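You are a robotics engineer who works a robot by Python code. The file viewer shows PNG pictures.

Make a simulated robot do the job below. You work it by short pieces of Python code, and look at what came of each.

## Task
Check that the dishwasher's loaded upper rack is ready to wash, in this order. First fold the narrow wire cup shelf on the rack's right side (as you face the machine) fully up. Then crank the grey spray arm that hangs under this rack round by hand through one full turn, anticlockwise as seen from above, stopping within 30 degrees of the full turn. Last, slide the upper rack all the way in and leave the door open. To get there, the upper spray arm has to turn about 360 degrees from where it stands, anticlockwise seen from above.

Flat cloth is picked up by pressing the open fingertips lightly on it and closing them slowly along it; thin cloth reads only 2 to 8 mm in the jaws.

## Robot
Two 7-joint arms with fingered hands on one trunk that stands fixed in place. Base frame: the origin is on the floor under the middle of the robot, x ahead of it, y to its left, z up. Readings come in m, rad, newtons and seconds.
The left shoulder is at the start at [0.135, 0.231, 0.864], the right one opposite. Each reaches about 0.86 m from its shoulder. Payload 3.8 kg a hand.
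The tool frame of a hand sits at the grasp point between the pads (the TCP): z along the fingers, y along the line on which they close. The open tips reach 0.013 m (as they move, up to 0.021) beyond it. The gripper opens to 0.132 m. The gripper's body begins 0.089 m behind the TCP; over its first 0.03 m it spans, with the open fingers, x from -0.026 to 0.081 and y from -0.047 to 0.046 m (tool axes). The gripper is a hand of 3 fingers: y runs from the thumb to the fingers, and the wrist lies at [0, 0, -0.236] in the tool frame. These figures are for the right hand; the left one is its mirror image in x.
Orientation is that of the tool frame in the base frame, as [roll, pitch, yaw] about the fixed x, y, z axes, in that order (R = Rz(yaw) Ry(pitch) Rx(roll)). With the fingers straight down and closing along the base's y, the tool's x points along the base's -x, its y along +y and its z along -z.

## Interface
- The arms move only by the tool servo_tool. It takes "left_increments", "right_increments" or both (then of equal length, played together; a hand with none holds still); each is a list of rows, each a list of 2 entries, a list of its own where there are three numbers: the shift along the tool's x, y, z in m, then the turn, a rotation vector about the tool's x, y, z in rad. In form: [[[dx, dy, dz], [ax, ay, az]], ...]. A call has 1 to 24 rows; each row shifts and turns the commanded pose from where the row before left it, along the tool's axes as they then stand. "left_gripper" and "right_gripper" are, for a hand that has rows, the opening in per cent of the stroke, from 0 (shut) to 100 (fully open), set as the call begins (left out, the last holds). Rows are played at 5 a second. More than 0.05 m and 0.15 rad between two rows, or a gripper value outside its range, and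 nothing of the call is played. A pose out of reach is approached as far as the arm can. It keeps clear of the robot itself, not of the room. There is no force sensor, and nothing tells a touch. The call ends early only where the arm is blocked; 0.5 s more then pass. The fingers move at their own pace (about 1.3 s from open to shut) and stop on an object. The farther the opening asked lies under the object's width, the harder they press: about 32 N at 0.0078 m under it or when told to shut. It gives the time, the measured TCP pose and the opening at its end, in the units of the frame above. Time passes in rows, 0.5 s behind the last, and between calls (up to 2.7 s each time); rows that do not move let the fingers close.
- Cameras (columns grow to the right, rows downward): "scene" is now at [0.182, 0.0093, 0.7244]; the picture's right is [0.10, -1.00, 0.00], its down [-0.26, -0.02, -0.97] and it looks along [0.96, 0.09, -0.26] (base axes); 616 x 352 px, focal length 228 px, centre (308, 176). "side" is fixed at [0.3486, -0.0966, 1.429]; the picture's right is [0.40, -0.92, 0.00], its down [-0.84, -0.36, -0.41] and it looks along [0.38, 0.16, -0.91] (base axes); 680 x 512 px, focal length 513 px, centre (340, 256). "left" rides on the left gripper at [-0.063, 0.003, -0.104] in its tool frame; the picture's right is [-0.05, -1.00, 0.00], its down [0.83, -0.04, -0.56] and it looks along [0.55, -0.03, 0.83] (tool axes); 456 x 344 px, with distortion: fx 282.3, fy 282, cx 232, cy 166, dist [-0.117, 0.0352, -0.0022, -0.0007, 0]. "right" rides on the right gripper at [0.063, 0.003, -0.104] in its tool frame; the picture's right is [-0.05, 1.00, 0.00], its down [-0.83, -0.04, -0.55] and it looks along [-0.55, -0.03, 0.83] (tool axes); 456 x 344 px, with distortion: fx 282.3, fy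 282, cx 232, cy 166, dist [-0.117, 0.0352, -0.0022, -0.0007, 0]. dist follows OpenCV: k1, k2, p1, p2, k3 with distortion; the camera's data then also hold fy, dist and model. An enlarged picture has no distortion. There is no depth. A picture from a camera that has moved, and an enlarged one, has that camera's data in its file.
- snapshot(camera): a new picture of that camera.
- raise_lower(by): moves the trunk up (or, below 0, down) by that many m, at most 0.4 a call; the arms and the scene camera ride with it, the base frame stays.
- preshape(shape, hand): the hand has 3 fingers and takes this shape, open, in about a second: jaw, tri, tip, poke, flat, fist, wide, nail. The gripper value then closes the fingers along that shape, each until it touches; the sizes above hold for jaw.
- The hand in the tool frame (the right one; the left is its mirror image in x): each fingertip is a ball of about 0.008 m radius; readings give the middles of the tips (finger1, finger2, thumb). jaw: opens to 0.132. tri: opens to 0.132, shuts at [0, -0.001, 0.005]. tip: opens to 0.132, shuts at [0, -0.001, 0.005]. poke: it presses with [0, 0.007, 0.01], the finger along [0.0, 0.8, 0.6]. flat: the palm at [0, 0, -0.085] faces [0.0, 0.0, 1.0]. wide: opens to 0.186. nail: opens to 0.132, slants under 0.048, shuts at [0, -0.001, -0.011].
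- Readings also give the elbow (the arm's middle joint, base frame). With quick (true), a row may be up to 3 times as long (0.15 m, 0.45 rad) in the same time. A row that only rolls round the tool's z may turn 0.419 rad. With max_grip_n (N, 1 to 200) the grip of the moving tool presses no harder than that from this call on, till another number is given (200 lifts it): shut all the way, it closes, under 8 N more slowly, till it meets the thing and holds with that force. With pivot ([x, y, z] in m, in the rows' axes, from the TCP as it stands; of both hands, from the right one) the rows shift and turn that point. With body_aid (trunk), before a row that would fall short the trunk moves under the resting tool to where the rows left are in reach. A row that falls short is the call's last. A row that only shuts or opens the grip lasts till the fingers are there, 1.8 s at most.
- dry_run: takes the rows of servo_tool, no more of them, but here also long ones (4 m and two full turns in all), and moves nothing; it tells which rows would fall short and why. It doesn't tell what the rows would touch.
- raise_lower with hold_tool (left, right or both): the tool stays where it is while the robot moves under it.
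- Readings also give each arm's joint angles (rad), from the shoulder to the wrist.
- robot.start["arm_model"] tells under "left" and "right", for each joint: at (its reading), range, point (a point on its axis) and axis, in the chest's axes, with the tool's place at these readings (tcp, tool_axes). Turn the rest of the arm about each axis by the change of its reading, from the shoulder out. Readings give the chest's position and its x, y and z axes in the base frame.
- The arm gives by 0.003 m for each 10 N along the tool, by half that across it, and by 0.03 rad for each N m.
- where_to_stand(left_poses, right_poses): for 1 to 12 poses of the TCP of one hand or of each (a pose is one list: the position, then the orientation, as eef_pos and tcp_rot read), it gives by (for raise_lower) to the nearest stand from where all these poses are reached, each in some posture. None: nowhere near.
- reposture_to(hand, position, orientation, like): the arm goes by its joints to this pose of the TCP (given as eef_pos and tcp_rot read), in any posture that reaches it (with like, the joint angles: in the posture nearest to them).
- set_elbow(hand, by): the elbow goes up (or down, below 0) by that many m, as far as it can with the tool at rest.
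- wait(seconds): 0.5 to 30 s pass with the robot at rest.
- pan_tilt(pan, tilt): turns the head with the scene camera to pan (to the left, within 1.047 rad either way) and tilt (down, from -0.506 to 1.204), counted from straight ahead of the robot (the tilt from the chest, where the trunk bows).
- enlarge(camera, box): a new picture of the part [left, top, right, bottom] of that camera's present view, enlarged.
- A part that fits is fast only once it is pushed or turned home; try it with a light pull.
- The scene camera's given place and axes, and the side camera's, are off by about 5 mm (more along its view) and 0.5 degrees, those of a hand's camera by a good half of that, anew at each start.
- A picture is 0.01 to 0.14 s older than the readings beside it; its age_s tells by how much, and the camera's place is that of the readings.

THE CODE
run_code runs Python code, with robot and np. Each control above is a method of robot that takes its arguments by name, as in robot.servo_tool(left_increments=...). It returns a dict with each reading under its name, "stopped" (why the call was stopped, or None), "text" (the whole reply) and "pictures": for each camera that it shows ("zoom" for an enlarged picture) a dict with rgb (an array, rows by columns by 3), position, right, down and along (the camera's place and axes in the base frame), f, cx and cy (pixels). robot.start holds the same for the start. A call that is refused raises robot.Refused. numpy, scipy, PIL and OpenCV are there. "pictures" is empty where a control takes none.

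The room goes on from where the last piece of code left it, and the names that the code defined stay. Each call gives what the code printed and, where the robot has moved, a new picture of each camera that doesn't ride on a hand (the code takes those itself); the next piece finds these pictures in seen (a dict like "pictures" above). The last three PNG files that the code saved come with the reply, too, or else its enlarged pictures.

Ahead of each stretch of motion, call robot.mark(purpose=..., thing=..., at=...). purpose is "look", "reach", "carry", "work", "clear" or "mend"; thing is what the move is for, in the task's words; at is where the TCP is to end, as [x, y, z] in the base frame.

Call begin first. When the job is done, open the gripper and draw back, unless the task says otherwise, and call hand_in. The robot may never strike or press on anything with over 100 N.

Request:
begin()

```text
The code runs in /workdir/runs/start0.
time: 0.0
left_eef_pos: [0.5195, 0.1833, 0.9242]
left_tcp_rot: [3.141, -0.001, 3.14]
left_opening: 0.1321
left_shape: jaw
left_fingertips: [[-0.0124, 0.0734, 0.0049], [0.0124, 0.0735, 0.0052], [0.0001, -0.075, 0.0042]]
left_joint angles: [2.794, 1.218, -1.347, 1.532, -1.072, 2.011, -0.531]
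left_elbow: [0.363, 0.3961, 1.0234]
right_eef_pos: [0.4838, -0.2209, 0.8485]
right_tcp_rot: [3.141, 0.002, -3.14]
right_opening: 0.1316
right_shape: jaw
right_fingertips: [[0.0119, 0.0734, 0.0055], [-0.012, 0.0738, 0.0047], [-0.0002, -0.0748, 0.0041]]
right_joint angles: [2.393, 1.388, -0.969, 1.88, 2.0, -2.011, -0.4]
right_elbow: [0.3568, -0.4543, 0.9465]
trunk travel left (down, up): [-0.15, 0.332]
chest position: [0.0896, 0.0, 0.855]
chest axes: [[0.7508, -0.0002, -0.6605], [0.0002, 1.0, 0.0], [0.6605, -0.0001, 0.7508]]
head pan, tilt: [0.096, 0.26]
at 0 s; pictures: scene, side
```

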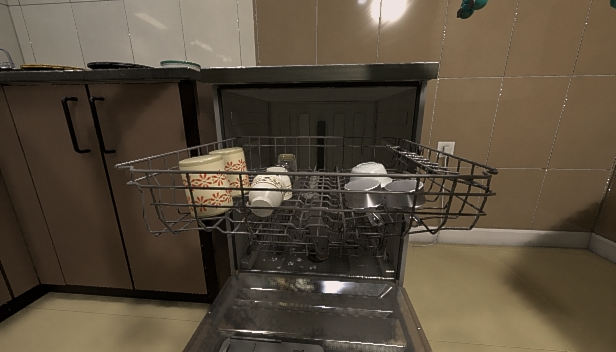

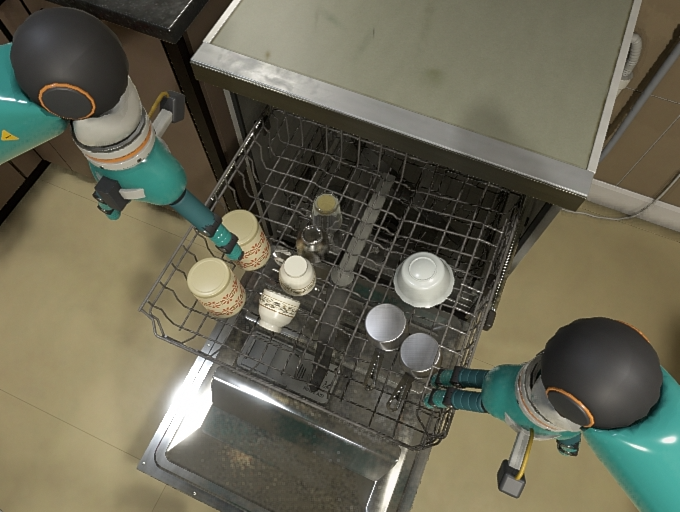

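```python
print(robot.start.keys())
print(robot.start["arm_model"])
for k,v in robot.start['pictures'].items():
    print(k,{a:b for a,b in v.items() if a!='rgb'})
from PIL import Image
def save(p,name):
    Image.fromarray(p['rgb']).save(name)
z1=robot.enlarge(camera='scene',box=[340,110,520,250])['pictures']['zoom']; save(z1,'z1.png')
z2=robot.enlarge(camera='side',box=[400,170,560,460])['pictures']['zoom']; save(z2,'z2.png')
z3=robot.enlarge(camera='scene',box=[220,150,420,290])['pictures']['zoom']; save(z3,'z3.png')
print({a:b for a,b in z1.items() if a!='rgb'}, z1['rgb'].shape)
```

```text
dict_keys(['stopped', 'text', 'time', 'left_eef_pos', 'left_tcp_rot', 'left_opening', 'left_shape', 'left_fingertips', 'left_joint angles', 'left_elbow', 'right_eef_pos', 'right_tcp_rot', 'right_opening', 'right_shape', 'right_fingertips', 'right_joint angles', 'right_elbow', 'trunk travel left (down, up)', 'chest position', 'chest axes', 'head pan, tilt', 'pictures', 'arm_model'])
{'left': {'at': [2.79357, 1.21807, -1.34687, 1.53327, -1.07146, 2.00992, -0.53093], 'range': [[-1.15192, 2.96706], [-0.40143, 2.56563], [-2.56563, 2.56563], [0.03491, 2.51327], [-2.86234, 2.86234], [-2.00713, 2.00713], [-3.00197, 3.00197]], 'point': [[0.02, 0.1739, 0.0], [0.027, 0.2312, 0.0378], [0.047, 0.2883, 0.1133], [0.0954, 0.3977, 0.3069], [0.1075, 0.3417, 0.3885], [0.1202, 0.1838, 0.5144], [0.1565, 0.1838, 0.4731]], 'axis': [[0.0, -0.9553, -0.2955], [-0.9401, -0.1008, 0.3258], [-0.2071, -0.5902, -0.7802], [0.9767, -0.0796, -0.1991], [-0.0631, 0.7806, -0.6219], [0.6476, 0.5062, 0.5696], [-0.6605, 0.0001, 0.7508]], 'slides': [False, False, False, False, False, False, False], 'tcp': [0.2763, 0.1837, 0.3369], 'tool_axes': [[-0.7508, 0.0002, -0.6605], [0.0002, 1.0, 0.0001], [0.6605, -0.0001, -0.7508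]]}, 'right': {'at': [2.3925, 1.38684, -0.96936, 1.87885, 2.0005, -2.0101, -0.39881], 'range': [[-1.15192, 2.96706], [-0.40143, 2.56563], [-2.56563, 2.56563], [0.03491, 2.51327], [-2.86234, 2.86234], [-2.00713, 2.00713], [-3.00197, 3.00197]], 'point': [[0.02, -0.1739, 0.0], [0.0339, -0.2325, 0.0338], [0.0645, -0.3045, 0.0905], [0.1385, -0.4538, 0.2457], [0.1465, -0.3896, 0.3216], [0.143, -0.2208, 0.4331], [0.1794, -0.2208, 0.3919]], 'axis': [[0.0, -0.9553, 0.2955], [0.7323, -0.2013, -0.6506], [0.3169, -0.7449, 0.5871], [-0.9449, -0.194, 0.2639], [-0.0173, 0.8342, 0.5513], [0.6909, -0.3886, 0.6097], [0.6615, -0.0004, -0.7499]], 'slides': [False, False, False, False, False, False, False], 'tcp': [0.2994, -0.2209, 0.2559], 'tool_axes': [[-0.7499, 0.0002, -0.6615], [0.0005, 1.0, -0.0002], [0.6615, -0.0004, -0.7499]]}}
scene {'position': array([0.182 , 0.0093, 0.7244]), 'right': array([ 0.0962, -0.9954,  0.    ]), 'down': array([-0.2561, -0.0248, -0.9663]), 'along': array([ 0.9618,  0.0929, -0.2573]), 'f': 228.1, 'cx': 308.0, 'cy': 176.0, 'age_s': 0.09}
right {'position': array([ 0.4207, -0.2177,  0.9522]), 'right': array([5.220e-02, 9.986e-01, 2.000e-04]), 'down': array([ 0.8294, -0.0434,  0.5568]), 'along': array([ 0.5562, -0.0288, -0.8306]), 'f': 282.3, 'cx': 232.0, 'cy': 166.0, 'fy': 282.0, 'dist': array([-0.117 ,  0.0352, -0.0022, -0.0007,  0.    ]), 'model': 'radial', 'age_s': 0.074}
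left {'position': array([0.5836, 0.1861, 1.0284]), 'right': array([ 5.140e-02, -9.987e-01, -1.000e-04]), 'down': array([-0.8309, -0.0427,  0.5548]), 'along': array([-0.554 , -0.0284, -0.8319]), 'f': 282.3, 'cx': 232.0, 'cy': 166.0, 'fy': 282.0, 'dist': array([-0.117 ,  0.0352, -0.0022, -0.0007,  0.    ]), 'model': 'radial', 'age_s': 0.075}
side {'position': array([ 0.3486, -0.0966,  1.429 ]), 'right': array([ 0.3985, -0.9172,  0.    ]), 'down': array([-0.8356, -0.3631, -0.4122]), 'along': array([ 0.3781,  0.1643, -0.9111]), 'f': 513.0, 'cx': 340.0, 'cy': 256.0, 'age_s': 0.089}
{'position': array([0.182 , 0.0093, 0.7244]), 'right': array([ 0.0962, -0.9954,  0.    ]), 'down': array([-0.2561, -0.0248, -0.9663]), 'along': array([ 0.9618,  0.0929, -0.2573]), 'f': 573.4, 'cx': 1.3, 'cy': 165.9, 'age_s': 0.09} (352, 616, 3)
at 0 s; pictures: z1.png, z2.png, z3.png
```

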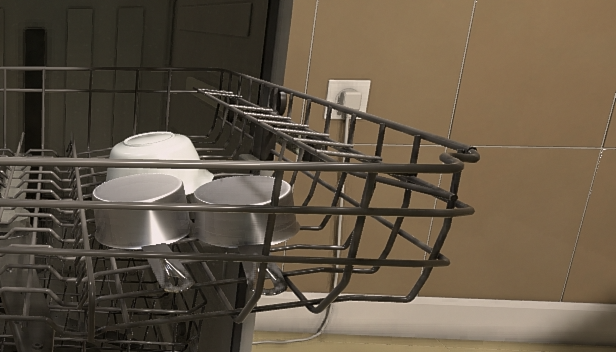

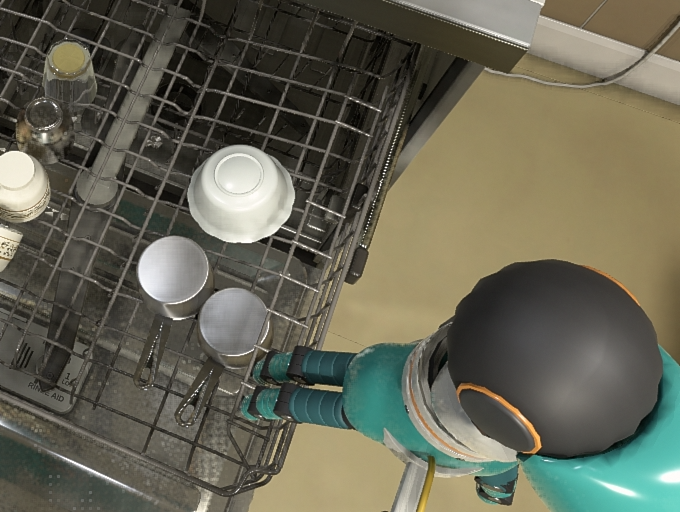

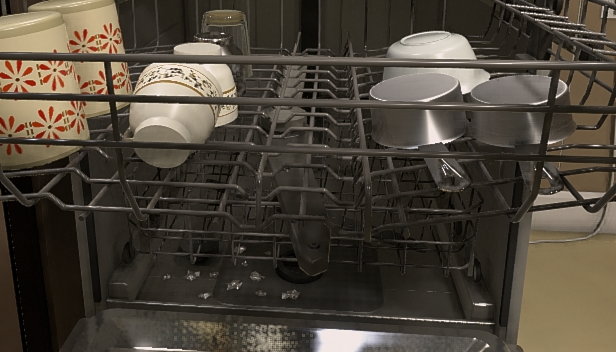

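```python
import cv2
def big(p,name,s=2):
    im=Image.fromarray(p['rgb']); im=im.resize((im.width*s,im.height*s),Image.LANCZOS); im.save(name)
R0=robot.snapshot(camera='right')['pictures']['right']; big(R0,'r.png')
L0=robot.snapshot(camera='left')['pictures']['left']; big(L0,'l.png')
S0=robot.start['pictures']['side']; C0=robot.start['pictures']['scene']
big(S0,'s.png')
```

```text
at 0 s; pictures: r.png, l.png, s.png
```

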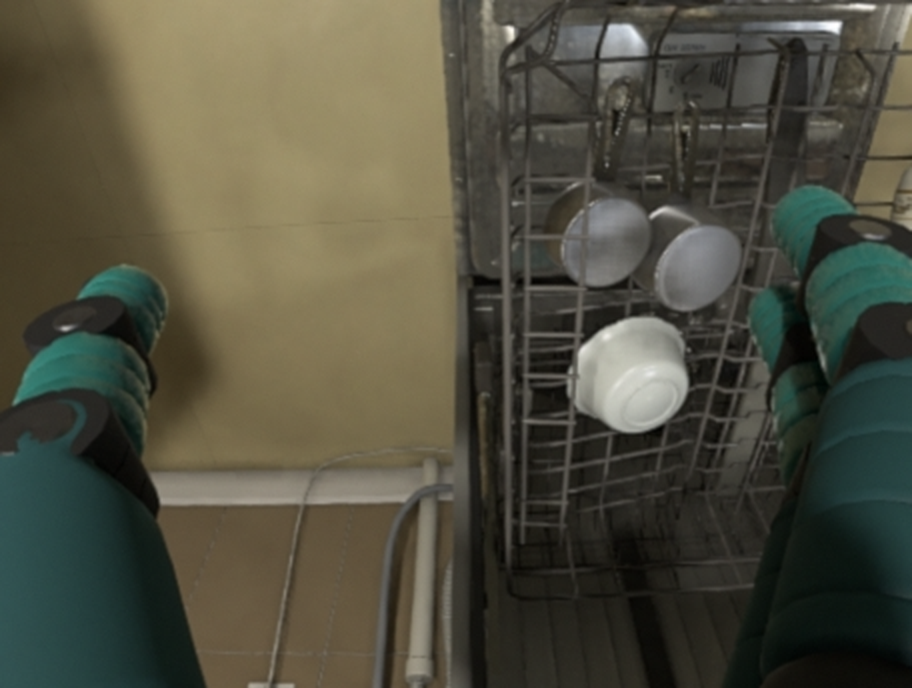

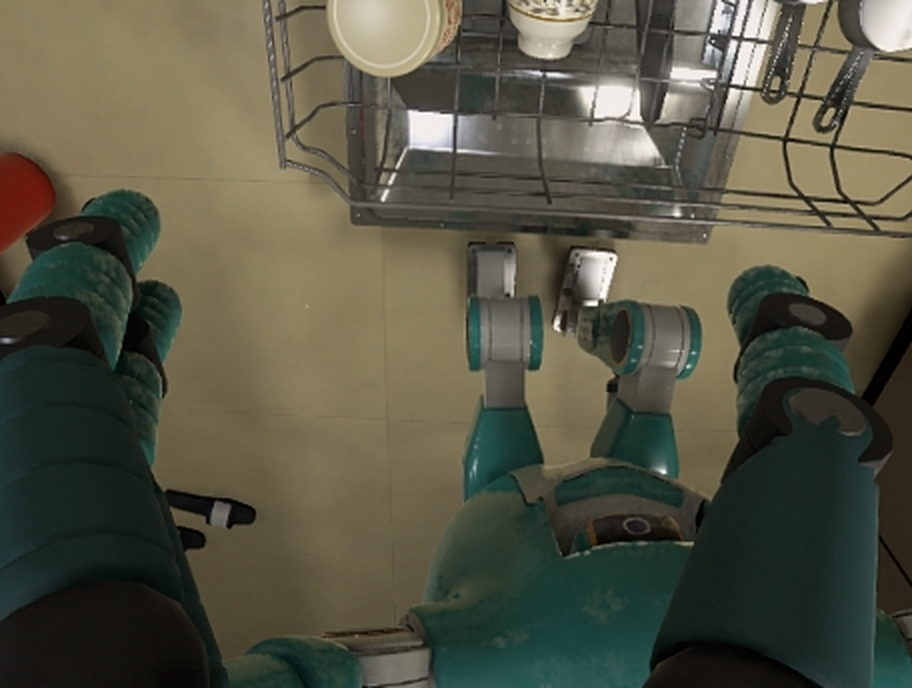

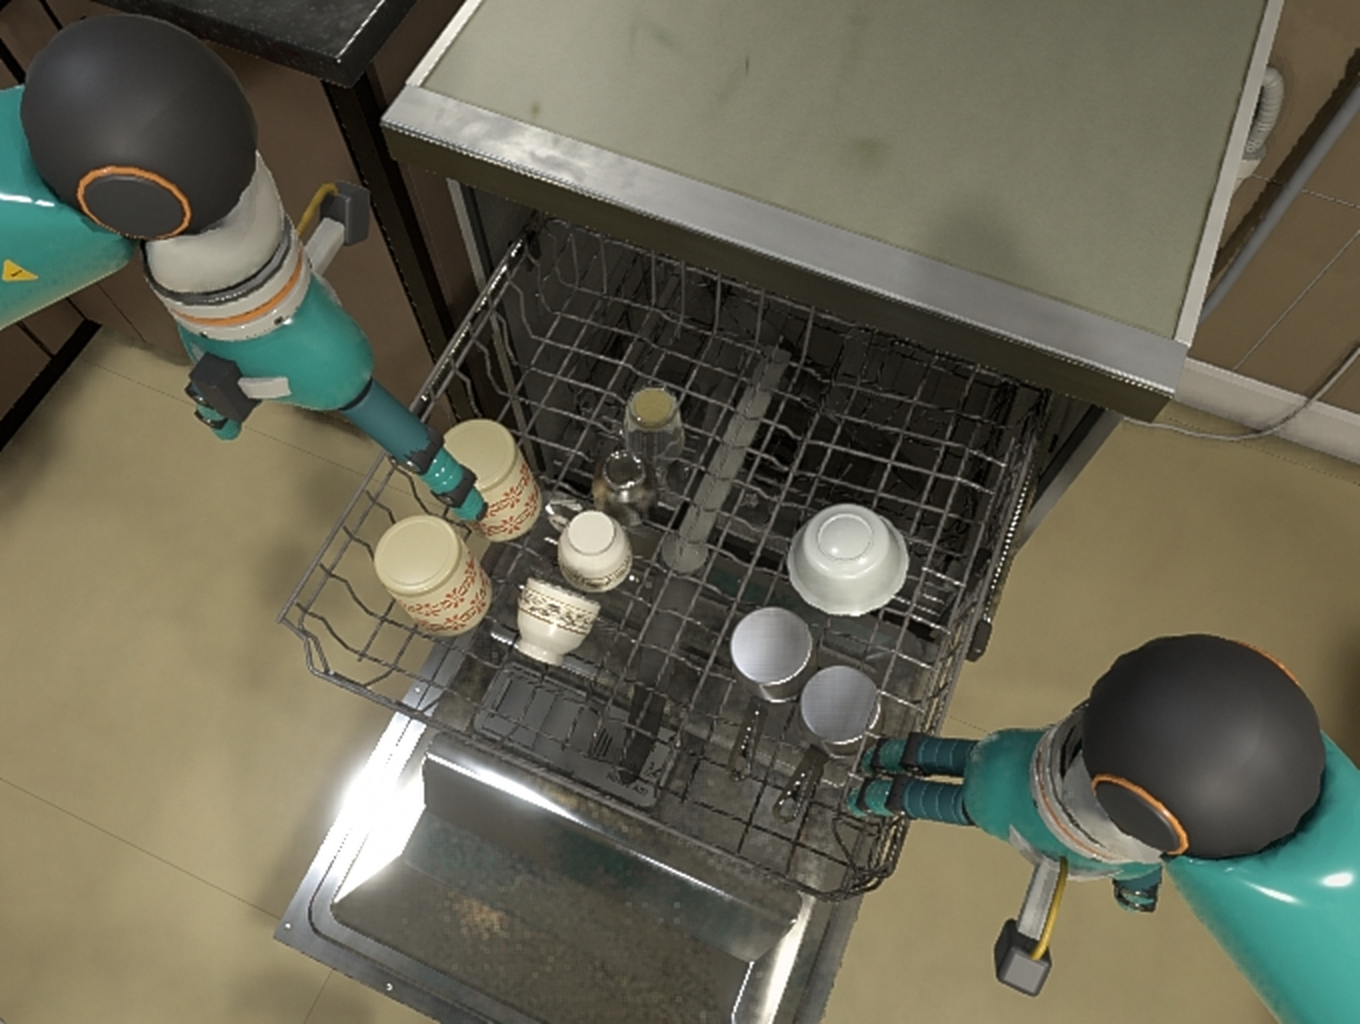

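```python
def ray(p,u,v):
    if 'dist' in p:
        K=np.array([[p['f'],0,p['cx']],[0,p['fy'],p['cy']],[0,0,1]])
        xy=cv2.undistortPoints(np.array([[[u,v]]],float),K,np.array(p['dist']))[0,0]
    else:
        xy=np.array([(u-p['cx'])/p['f'],(v-p['cy'])/p.get('fy',p['f'])])
    d=p['along']+xy[0]*p['right']+xy[1]*p['down']
    return np.array(p['position']),d/np.linalg.norm(d)
def proj(p,X):
    X=np.atleast_2d(X)-p['position']
    c=np.stack([X@p['right'],X@p['down'],X@p['along']],1)
    x=c[:,0]/c[:,2]; y=c[:,1]/c[:,2]
    if 'dist' in p:
        k1,k2,p1,p2,k3=p['dist']; r2=x*x+y*y; s=1+k1*r2+k2*r2*r2+k3*r2**3
        x,y=x*s+2*p1*x*y+p2*(r2+2*x*x), y*s+p1*(r2+2*y*y)+2*p2*x*y
    return np.stack([p['cx']+p['f']*x,p['cy']+p.get('fy',p['f'])*y],1)
def tri(*obs):
    A=np.zeros((3,3));b=np.zeros(3);rs=[]
    for p,u,v in obs:
        o,d=ray(p,u,v);M=np.eye(3)-np.outer(d,d);A+=M;b+=M@o;rs.append((o,M))
    X=np.linalg.solve(A,b)
    return X.round(4),[round(float(np.linalg.norm(M@(X-o))),4) for o,M in rs]
def onplane(p,u,v,ax,val):
    o,d=ray(p,u,v);return (o+d*(val-o[ax])/d[ax]).round(4)
def zoom(cam,box,name=None,s=2,gamma=1.0):
    z=robot.enlarge(camera=cam,box=box)['pictures']['zoom']
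    if name:
        a=(255*(z['rgb']/255.)**gamma).astype(np.uint8)
        im=Image.fromarray(a); im=im.resize((int(im.width*s),int(im.height*s)),Image.LANCZOS); im.save(name)
    return z
ZR=zoom('right',[225,60,345,300],'a.png',2.5,0.75)
ZS=zoom('side',[400,180,550,420],'b.png',2,0.75)
ZC=zoom('scene',[375,125,505,215],'c.png',2,0.75)
for z in (ZR,ZS,ZC): print(z['rgb'].shape,{a:b for a,b in z.items() if a!='rgb'})
```

```text
(347, 456, 3) {'position': array([ 0.4207, -0.2177,  0.9522]), 'right': array([5.220e-02, 9.986e-01, 2.000e-04]), 'down': array([ 0.8294, -0.0434,  0.5568]), 'along': array([ 0.5562, -0.0288, -0.8306]), 'f': 391.0, 'cx': 150.7, 'cy': 151.6, 'age_s': 0.074}
(512, 680, 3) {'position': array([ 0.3486, -0.0966,  1.429 ]), 'right': array([ 0.3985, -0.9172,  0.    ]), 'down': array([-0.8356, -0.3631, -0.4122]), 'along': array([ 0.3781,  0.1643, -0.9111]), 'f': 1094.4, 'cx': 52.0, 'cy': 162.1, 'age_s': 0.089}
(352, 616, 3) {'position': array([0.182 , 0.0093, 0.7244]), 'right': array([ 0.0962, -0.9954,  0.    ]), 'down': array([-0.2561, -0.0248, -0.9663]), 'along': array([ 0.9618,  0.0929, -0.2573]), 'f': 892.0, 'cx': -208.3, 'cy': 199.5, 'age_s': 0.09}
at 0 s; pictures: a.png, b.png, c.png
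```

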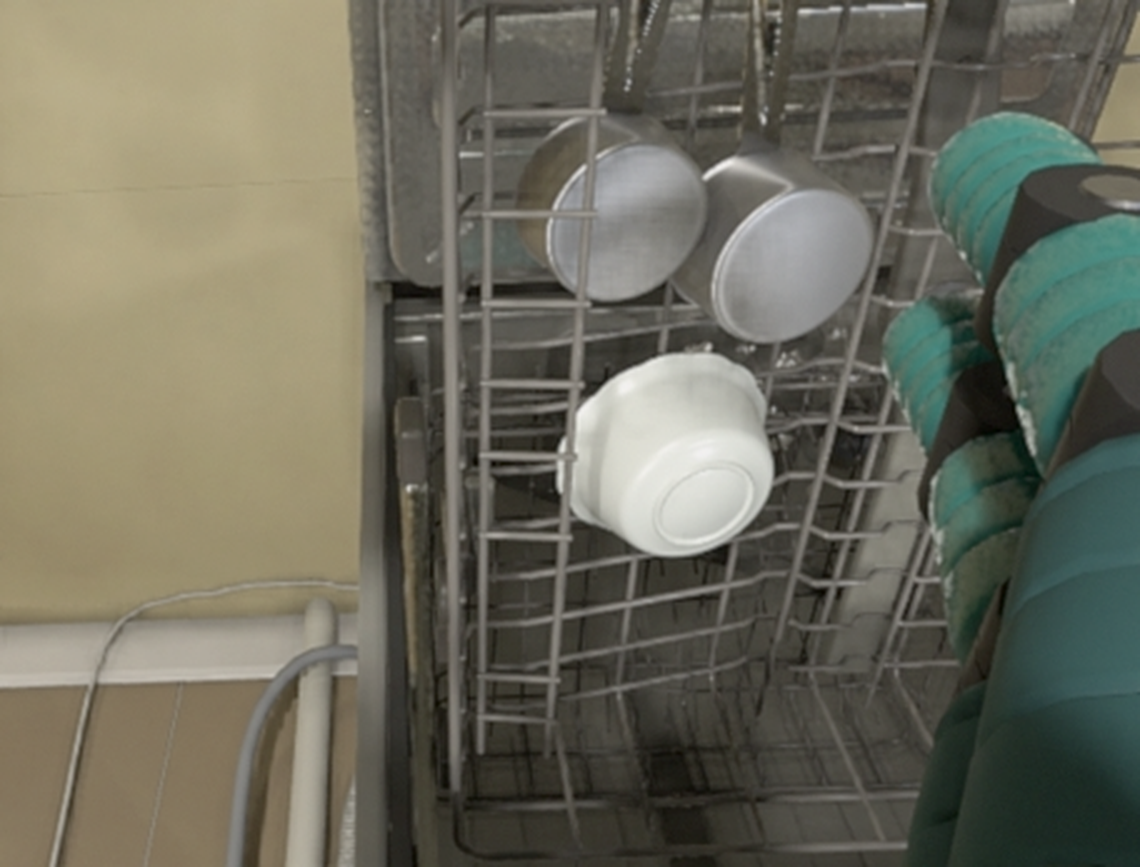

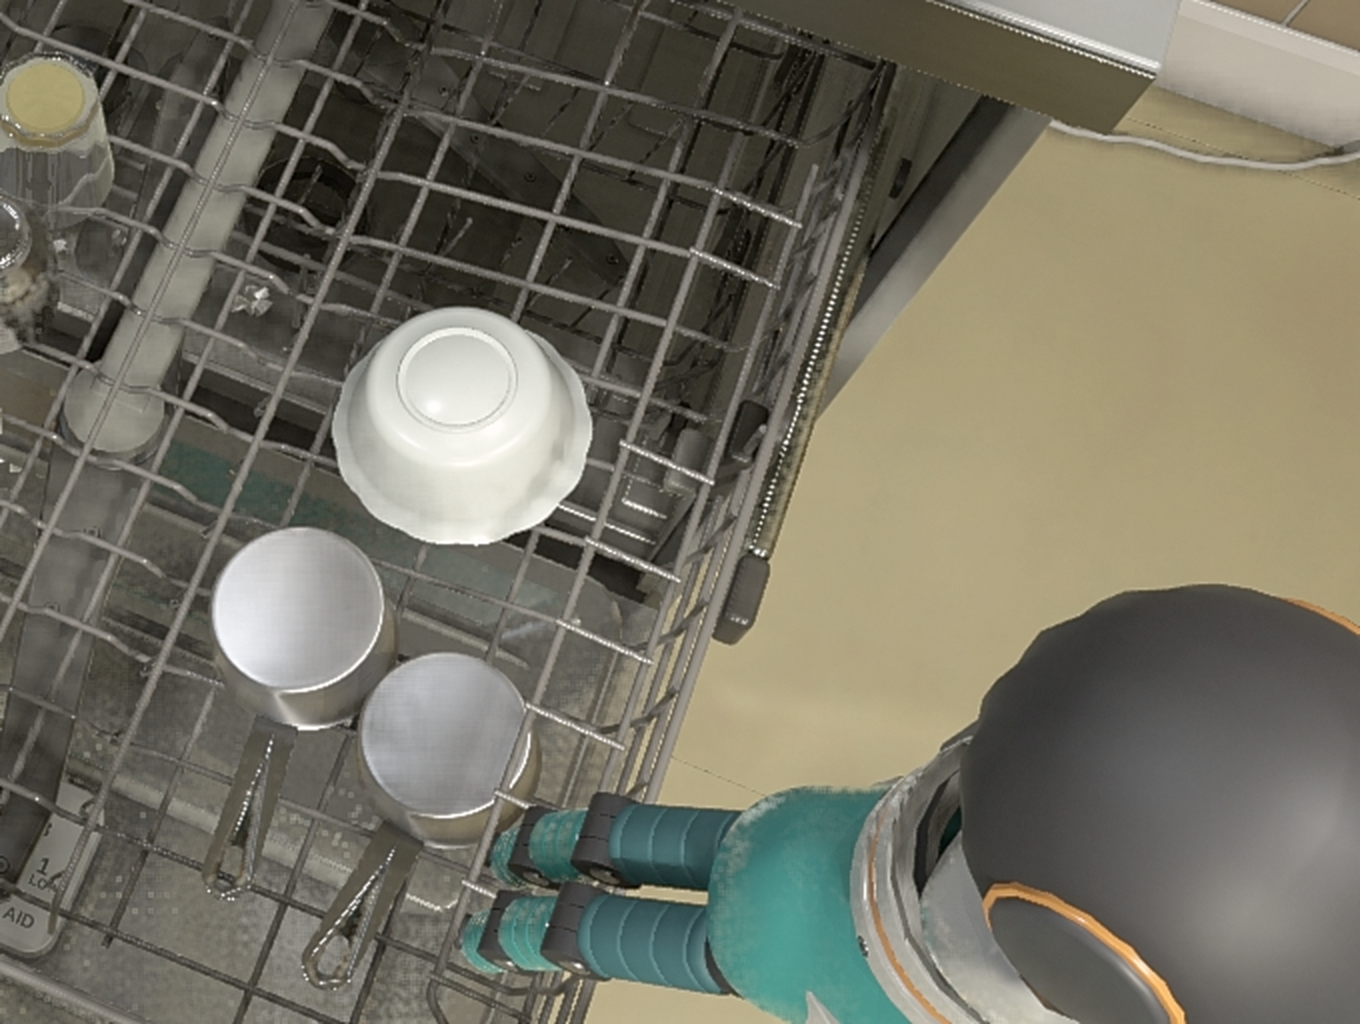

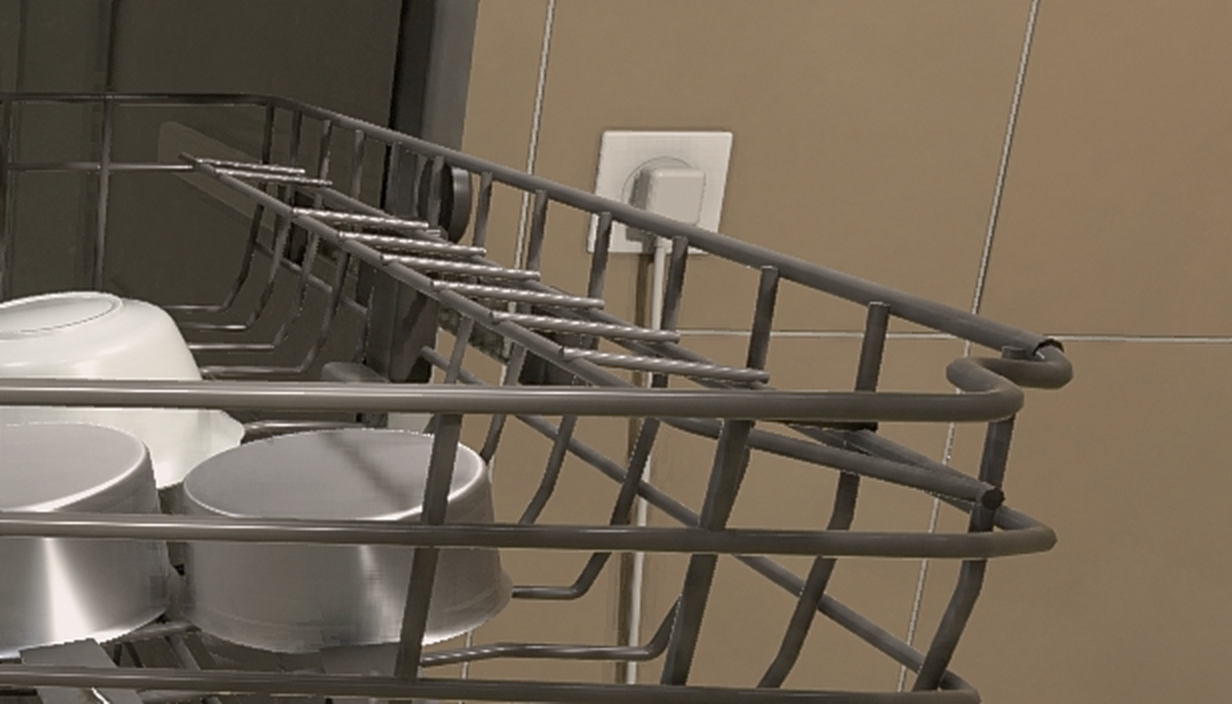

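```python
ri=[(607,113),(598,214),(590,303),(584,385),(578,457),(570,537),(560,680),(554,720)]
ro=[(484,114),(483,214),(482,303),(481,384),(480,456),(480,535),(478,677),(477,717)]
si=[(463,884),(495,792),(525,705),(557,622),(586,540),(620,443),(691,252),(716,190)]
so=[None,None,(624,747),(652,661),(680,579),(712,483),(779,287),(802,224)]
ci=[(562,354),(492,318),(432,287),(381,259),(339,236),(294,211),(216,171),(196,161)]
co=[(768,377),(680,338),(603,304),(540,276),(486,252),(428,226),(332,184),(305,172)]
def o(p,uv,s): return (p,uv[0]/s,uv[1]/s)
for i in range(8):
    print('in',i,tri(o(ZR,ri[i],2.5),o(ZS,si[i],2),o(ZC,ci[i],2)))
for i in range(8):
    ob=[o(ZR,ro[i],2.5),o(ZC,co[i],2)]+([o(ZS,so[i],2)] if so[i] else [])
    print('out',i,tri(*ob))
ZS2=zoom('side',[270,160,430,420],'b.png',2,0.65)
ZC2=zoom('scene',[270,160,370,275],'c.png',2,0.6)
ZR2=zoom('right',[330,0,456,150],'a.png',2.5,0.65)
```

```text
in 0 (array([ 0.528 , -0.1507,  0.6451]), [0.0012, 0.0072, 0.0061])
in 1 (array([ 0.5631, -0.1508,  0.6445]), [0.0011, 0.0067, 0.0057])
in 2 (array([ 0.5978, -0.1507,  0.6442]), [0.0008, 0.0064, 0.0057])
in 3 (array([ 0.6325, -0.1509,  0.6445]), [0.0013, 0.007, 0.0059])
in 4 (array([ 0.6672, -0.1509,  0.6445]), [0.0014, 0.0067, 0.0056])
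in 5 (array([ 0.7099, -0.1512,  0.6445]), [0.0014, 0.0062, 0.0055])
in 6 (array([ 0.7999, -0.1511,  0.6447]), [0.0026, 0.0071, 0.006])
in 7 (array([ 0.8312, -0.1521,  0.6439]), [0.0023, 0.0071, 0.0063])
out 0 (array([ 0.5296, -0.1858,  0.6404]), [0.003, 0.003])
out 1 (array([ 0.5648, -0.1861,  0.64  ]), [0.0026, 0.0026])
out 2 (array([ 0.5985, -0.1891,  0.6406]), [0.0007, 0.0059, 0.0064])
out 3 (array([ 0.6336, -0.1891,  0.6405]), [0.0006, 0.0055, 0.0061])
out 4 (array([ 0.6683, -0.1892,  0.6404]), [0.0008, 0.0054, 0.0061])
out 5 (array([ 0.7103, -0.1889,  0.6407]), [0.0014, 0.0055, 0.0063])
out 6 (array([ 0.8013, -0.1892,  0.6405]), [0.0022, 0.0054, 0.0063])
out 7 (array([ 0.8322, -0.1895,  0.6403]), [0.0019, 0.0057, 0.0065])
at 0 s; pictures: b.png, c.png, a.png
```

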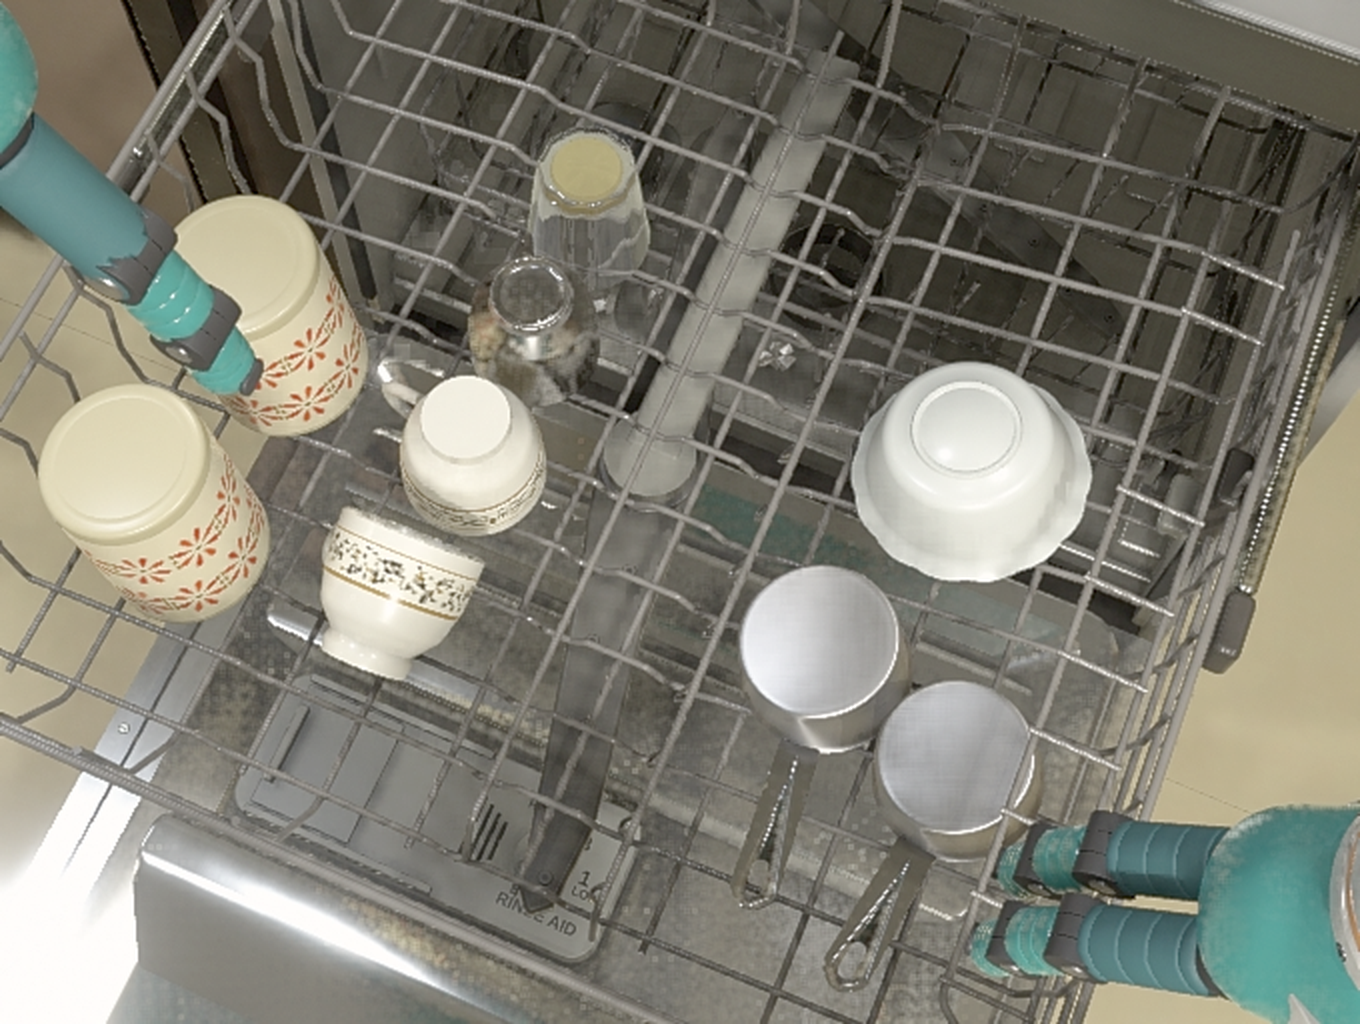

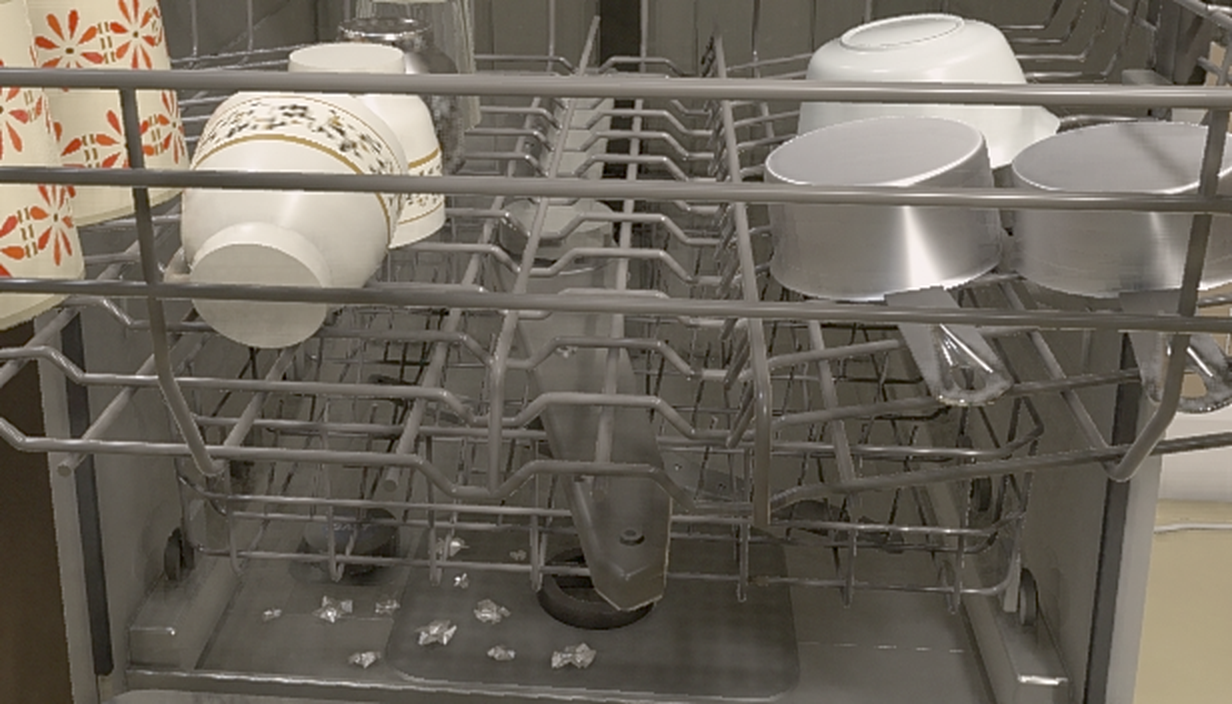

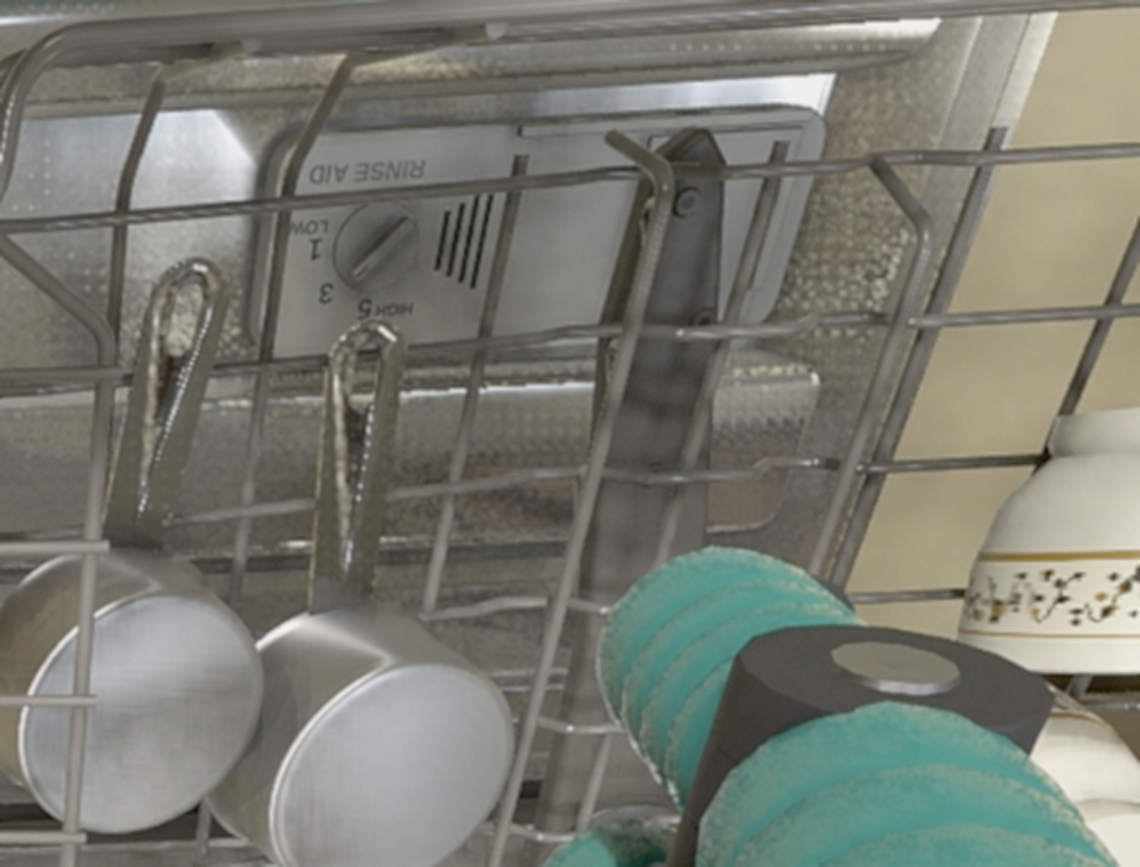

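```python
print('nozzle',tri(o(ZS2,(545,876),2),o(ZC2,(632,538),2),o(ZR2,(686,202),2.5)))
print('nozzle RC',tri(o(ZC2,(632,538),2),o(ZR2,(686,202),2.5)))
print('nozzle SC',tri(o(ZC2,(632,538),2),o(ZS2,(545,876),2)))
print('tip',tri(o(ZS2,(537,908),2),o(ZC2,(628,606),2),o(ZR2,(695,130),2.5)))
print('hub top',tri(o(ZS2,(650,455),2),o(ZC2,(560,215),2)))
ZL=zoom('left',[260,0,400,110],'a.png',2.5,0.65)
ZC3=zoom('scene',[295,185,345,268],'c.png',2,0.55)
ZS3=zoom('side',[295,245,375,400],'b.png',2,0.6)
```

```text
nozzle (array([0.4842, 0.0129, 0.5332]), [0.0049, 0.0037, 0.0014])
nozzle RC (array([0.485, 0.016, 0.532]), [0.0008, 0.0008])
nozzle SC (array([0.4847, 0.0124, 0.5321]), [0.0043, 0.0043])
tip (array([0.4699, 0.0129, 0.5252]), [0.0068, 0.004, 0.0031])
hub top (array([0.6809, 0.0469, 0.5446]), [0.004, 0.004])
at 0 s; pictures: a.png, c.png, b.png
```

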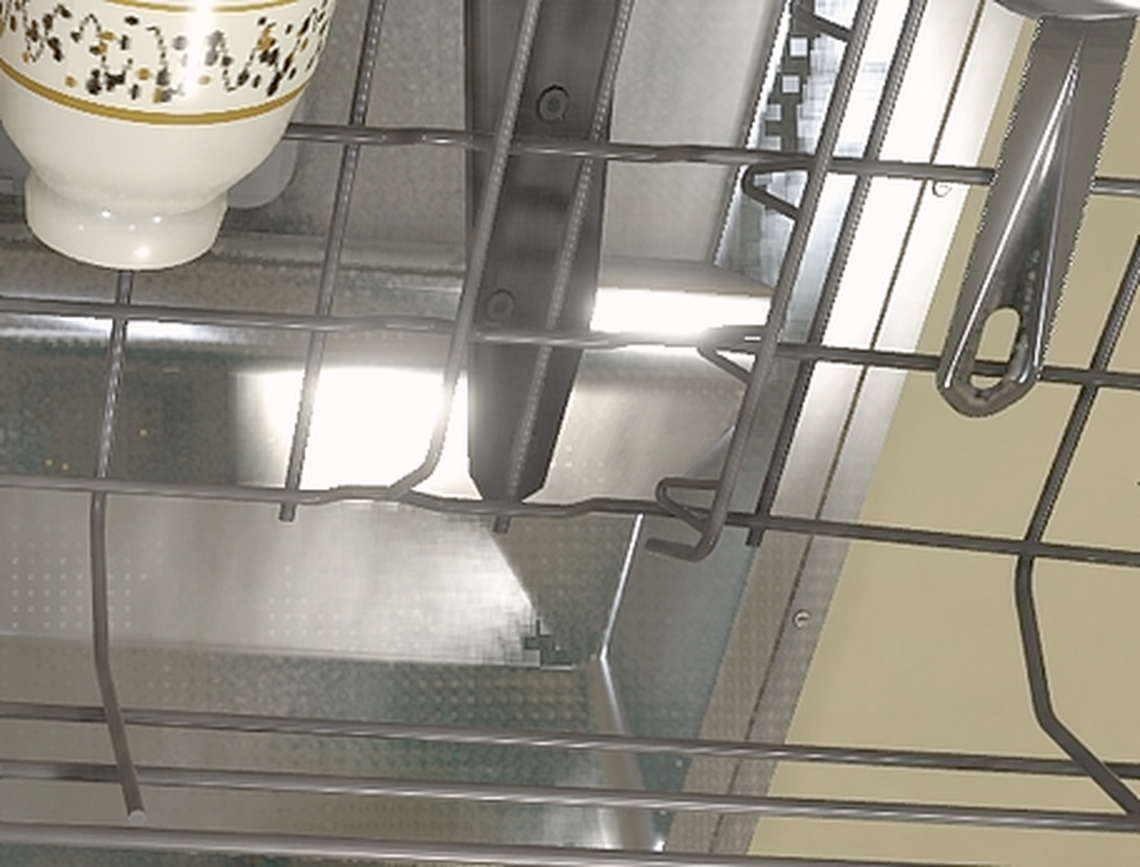

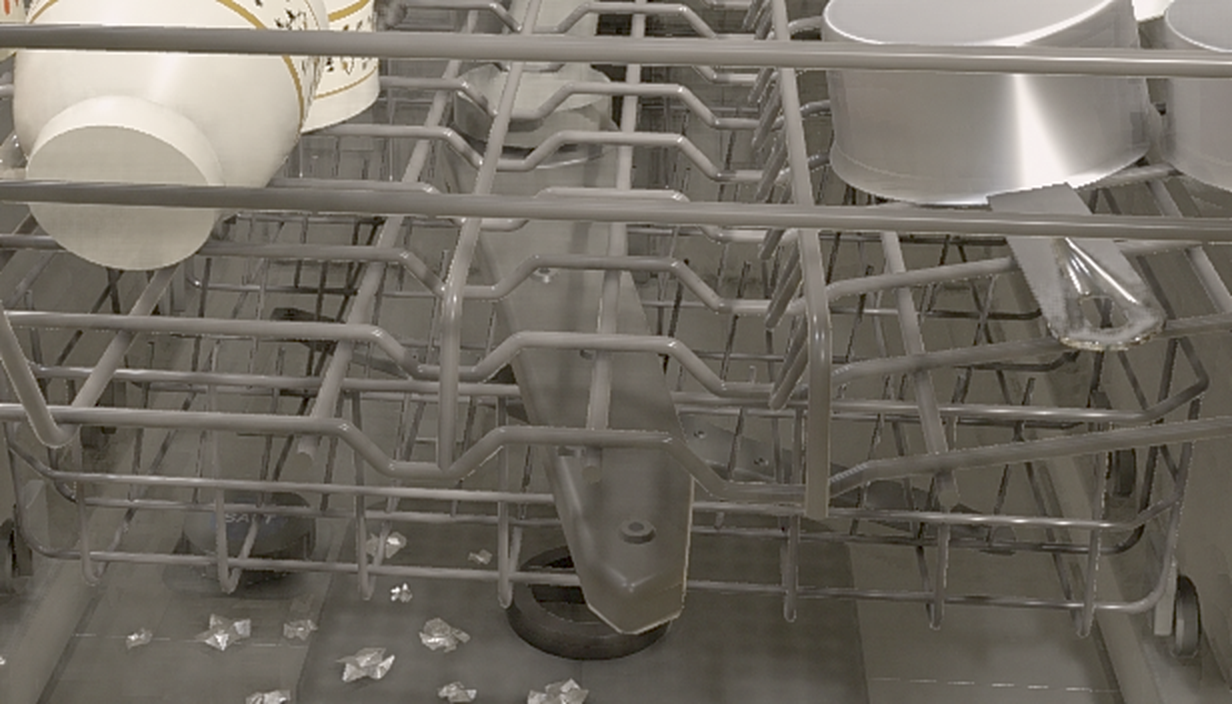

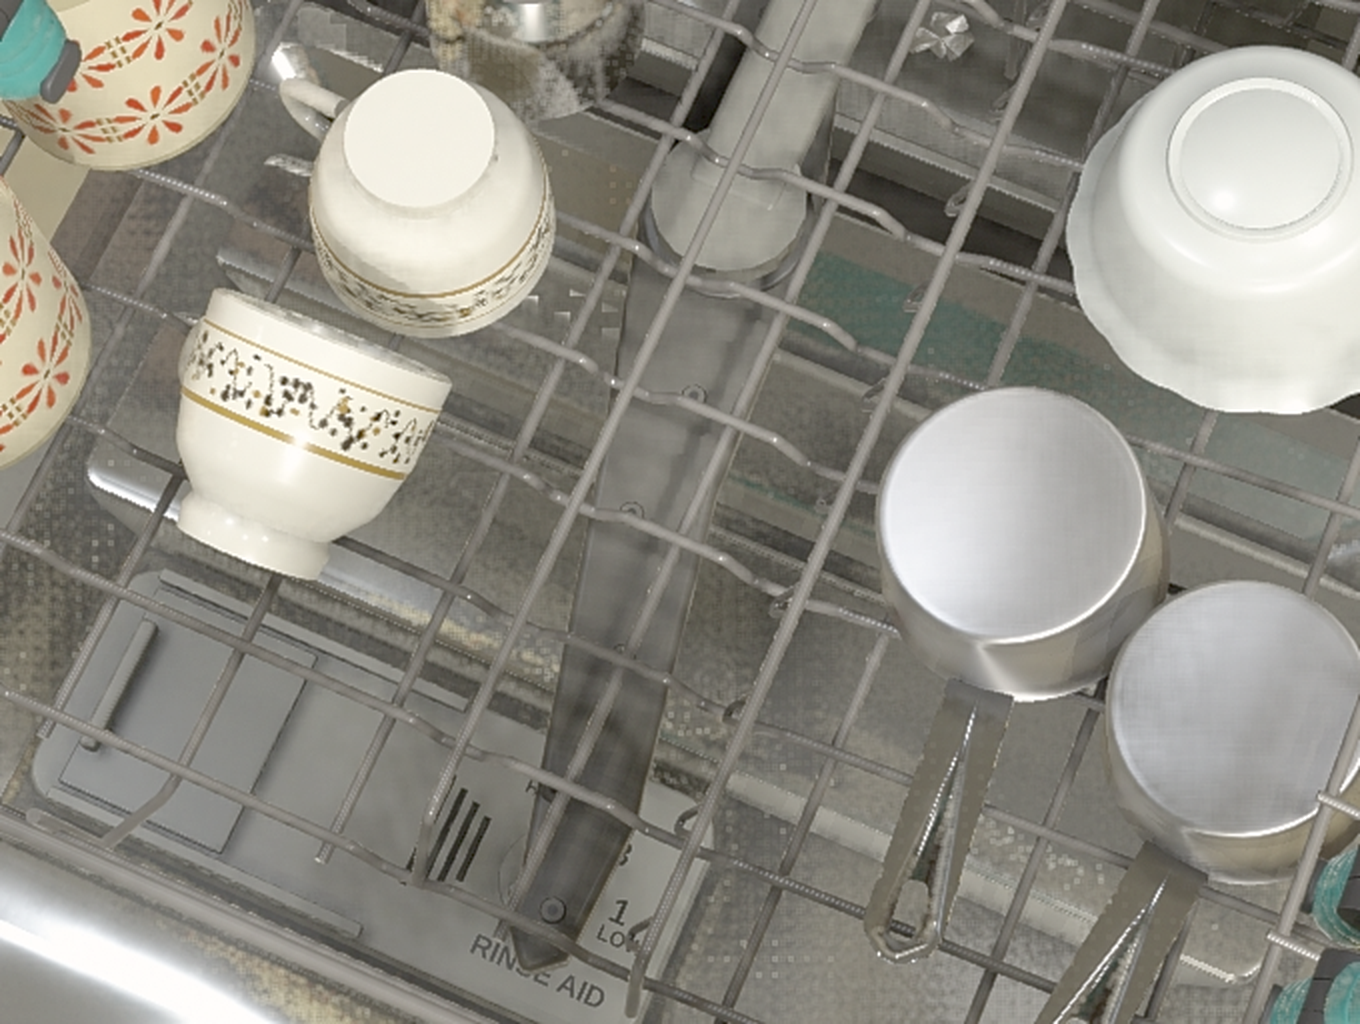

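```python
from scipy.spatial.transform import Rotation as Rot
from scipy.optimize import least_squares
pts=[]
for i in range(8):
    pts.append([('r',)+o(ZR,ri[i],2.5),('s',)+o(ZS,si[i],2),('c',)+o(ZC,ci[i],2)])
    pts.append([('r',)+o(ZR,ro[i],2.5),('c',)+o(ZC,co[i],2)]+([('s',)+o(ZS,so[i],2)] if so[i] else []))
for l,s,c,r in [((502,531),None,(590,472),(781,143)),((287,519),(321,860),(305,458),(998,128)),((752,543),(727,1005),(950,503),(521,156)),((648,545),(633,1015),(817,515),(610,134)),(None,(552,909),(637,529),(686,202))]:
    q=[]
    if l:q.append(('l',)+o(ZL,l,2.5))
    if s:q.append(('s',)+o(ZS3,s,2))
    q+= [('c',)+o(ZC3,c,2),('r',)+o(ZR2,r,2.5)]
    pts.append(q)
names=['s','c','r','l']; sig={'s':(0.005,0.0087),'c':(0.005,0.0087),'r':(0.003,0.005),'l':(0.003,0.005)}
def adj(p,d):
    B=np.stack([p['right'],p['down'],p['along']],1); B2=B@Rot.from_rotvec(d[3:]).as_matrix()
    q=dict(p); q['position']=p['position']+B@d[:3]; q['right'],q['down'],q['along']=B2.T; return q
def res(x):
    D={n:x[6*i:6*i+6] for i,n in enumerate(names)}; X=x[24:].reshape(-1,3); r=[]
    for n in names: r+=list(D[n][:3]/sig[n][0]/np.array([1,1,1.5]))+list(D[n][3:]/sig[n][1])
    for P,ob in zip(X,pts):
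        for n,p,u,v in ob: r+=list((proj(adj(p,D[n]),P)[0]-[u,v])/1.2)
    return np.array(r)
x0=np.r_[np.zeros(24),np.concatenate([tri(*[a[1:] for a in ob])[0] for ob in pts])]
sol=least_squares(res,x0,loss='soft_l1'); D={n:sol.x[6*i:6*i+6] for i,n in enumerate(names)}
np.set_printoptions(precision=4,suppress=True,linewidth=150)
print(D); print(sol.x[24:].reshape(-1,3)); print(np.abs(sol.fun[24:]).max(),np.sqrt((sol.fun[24:]**2).mean()))
ZH=zoom('side',[400,310,620,510],'a.png',2,0.7)
ZH2=zoom('side',[70,80,270,280],'b.png',2,0.7)
ZR3=zoom('right',[235,0,335,110],'c.png',2.5,0.7)
```

```text
{'s': array([-0.0042, -0.0024,  0.0026,  0.0039,  0.0006,  0.0014]), 'c': array([ 0.0014,  0.0012, -0.0047,  0.0003,  0.0033,  0.0024]), 'r': array([-0.0002,  0.0002,  0.0081, -0.0002,  0.001 ,  0.0014]), 'l': array([ 0.0006,  0.0018, -0.0023, -0.0018,  0.0027,  0.    ])}
[[ 0.5306 -0.1508  0.6435]
 [ 0.5303 -0.189   0.6398]
 [ 0.5654 -0.1509  0.6431]
 [ 0.5648 -0.1892  0.6397]
 [ 0.5999 -0.1508  0.643 ]
 [ 0.6001 -0.1891  0.6396]
 [ 0.6346 -0.1509  0.6432]
 [ 0.635  -0.1892  0.6395]
 [ 0.6691 -0.1511  0.6432]
 [ 0.6696 -0.1894  0.6394]
 [ 0.7117 -0.1513  0.6433]
 [ 0.7116 -0.1891  0.6395]
 [ 0.8019 -0.1514  0.643 ]
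 [ 0.8027 -0.1895  0.639 ]
 [ 0.8333 -0.1523  0.6423]
 [ 0.8338 -0.1898  0.6388]
 [ 0.4744  0.0219  0.5479]
 [ 0.4741  0.0719  0.548 ]
 [ 0.4745 -0.0389  0.5453]
 [ 0.4712 -0.0165  0.5433]
 [ 0.4892  0.0144  0.5278]]
12.536332129735305 1.215849030387342
at 0 s; pictures: a.png, b.png, c.png
```

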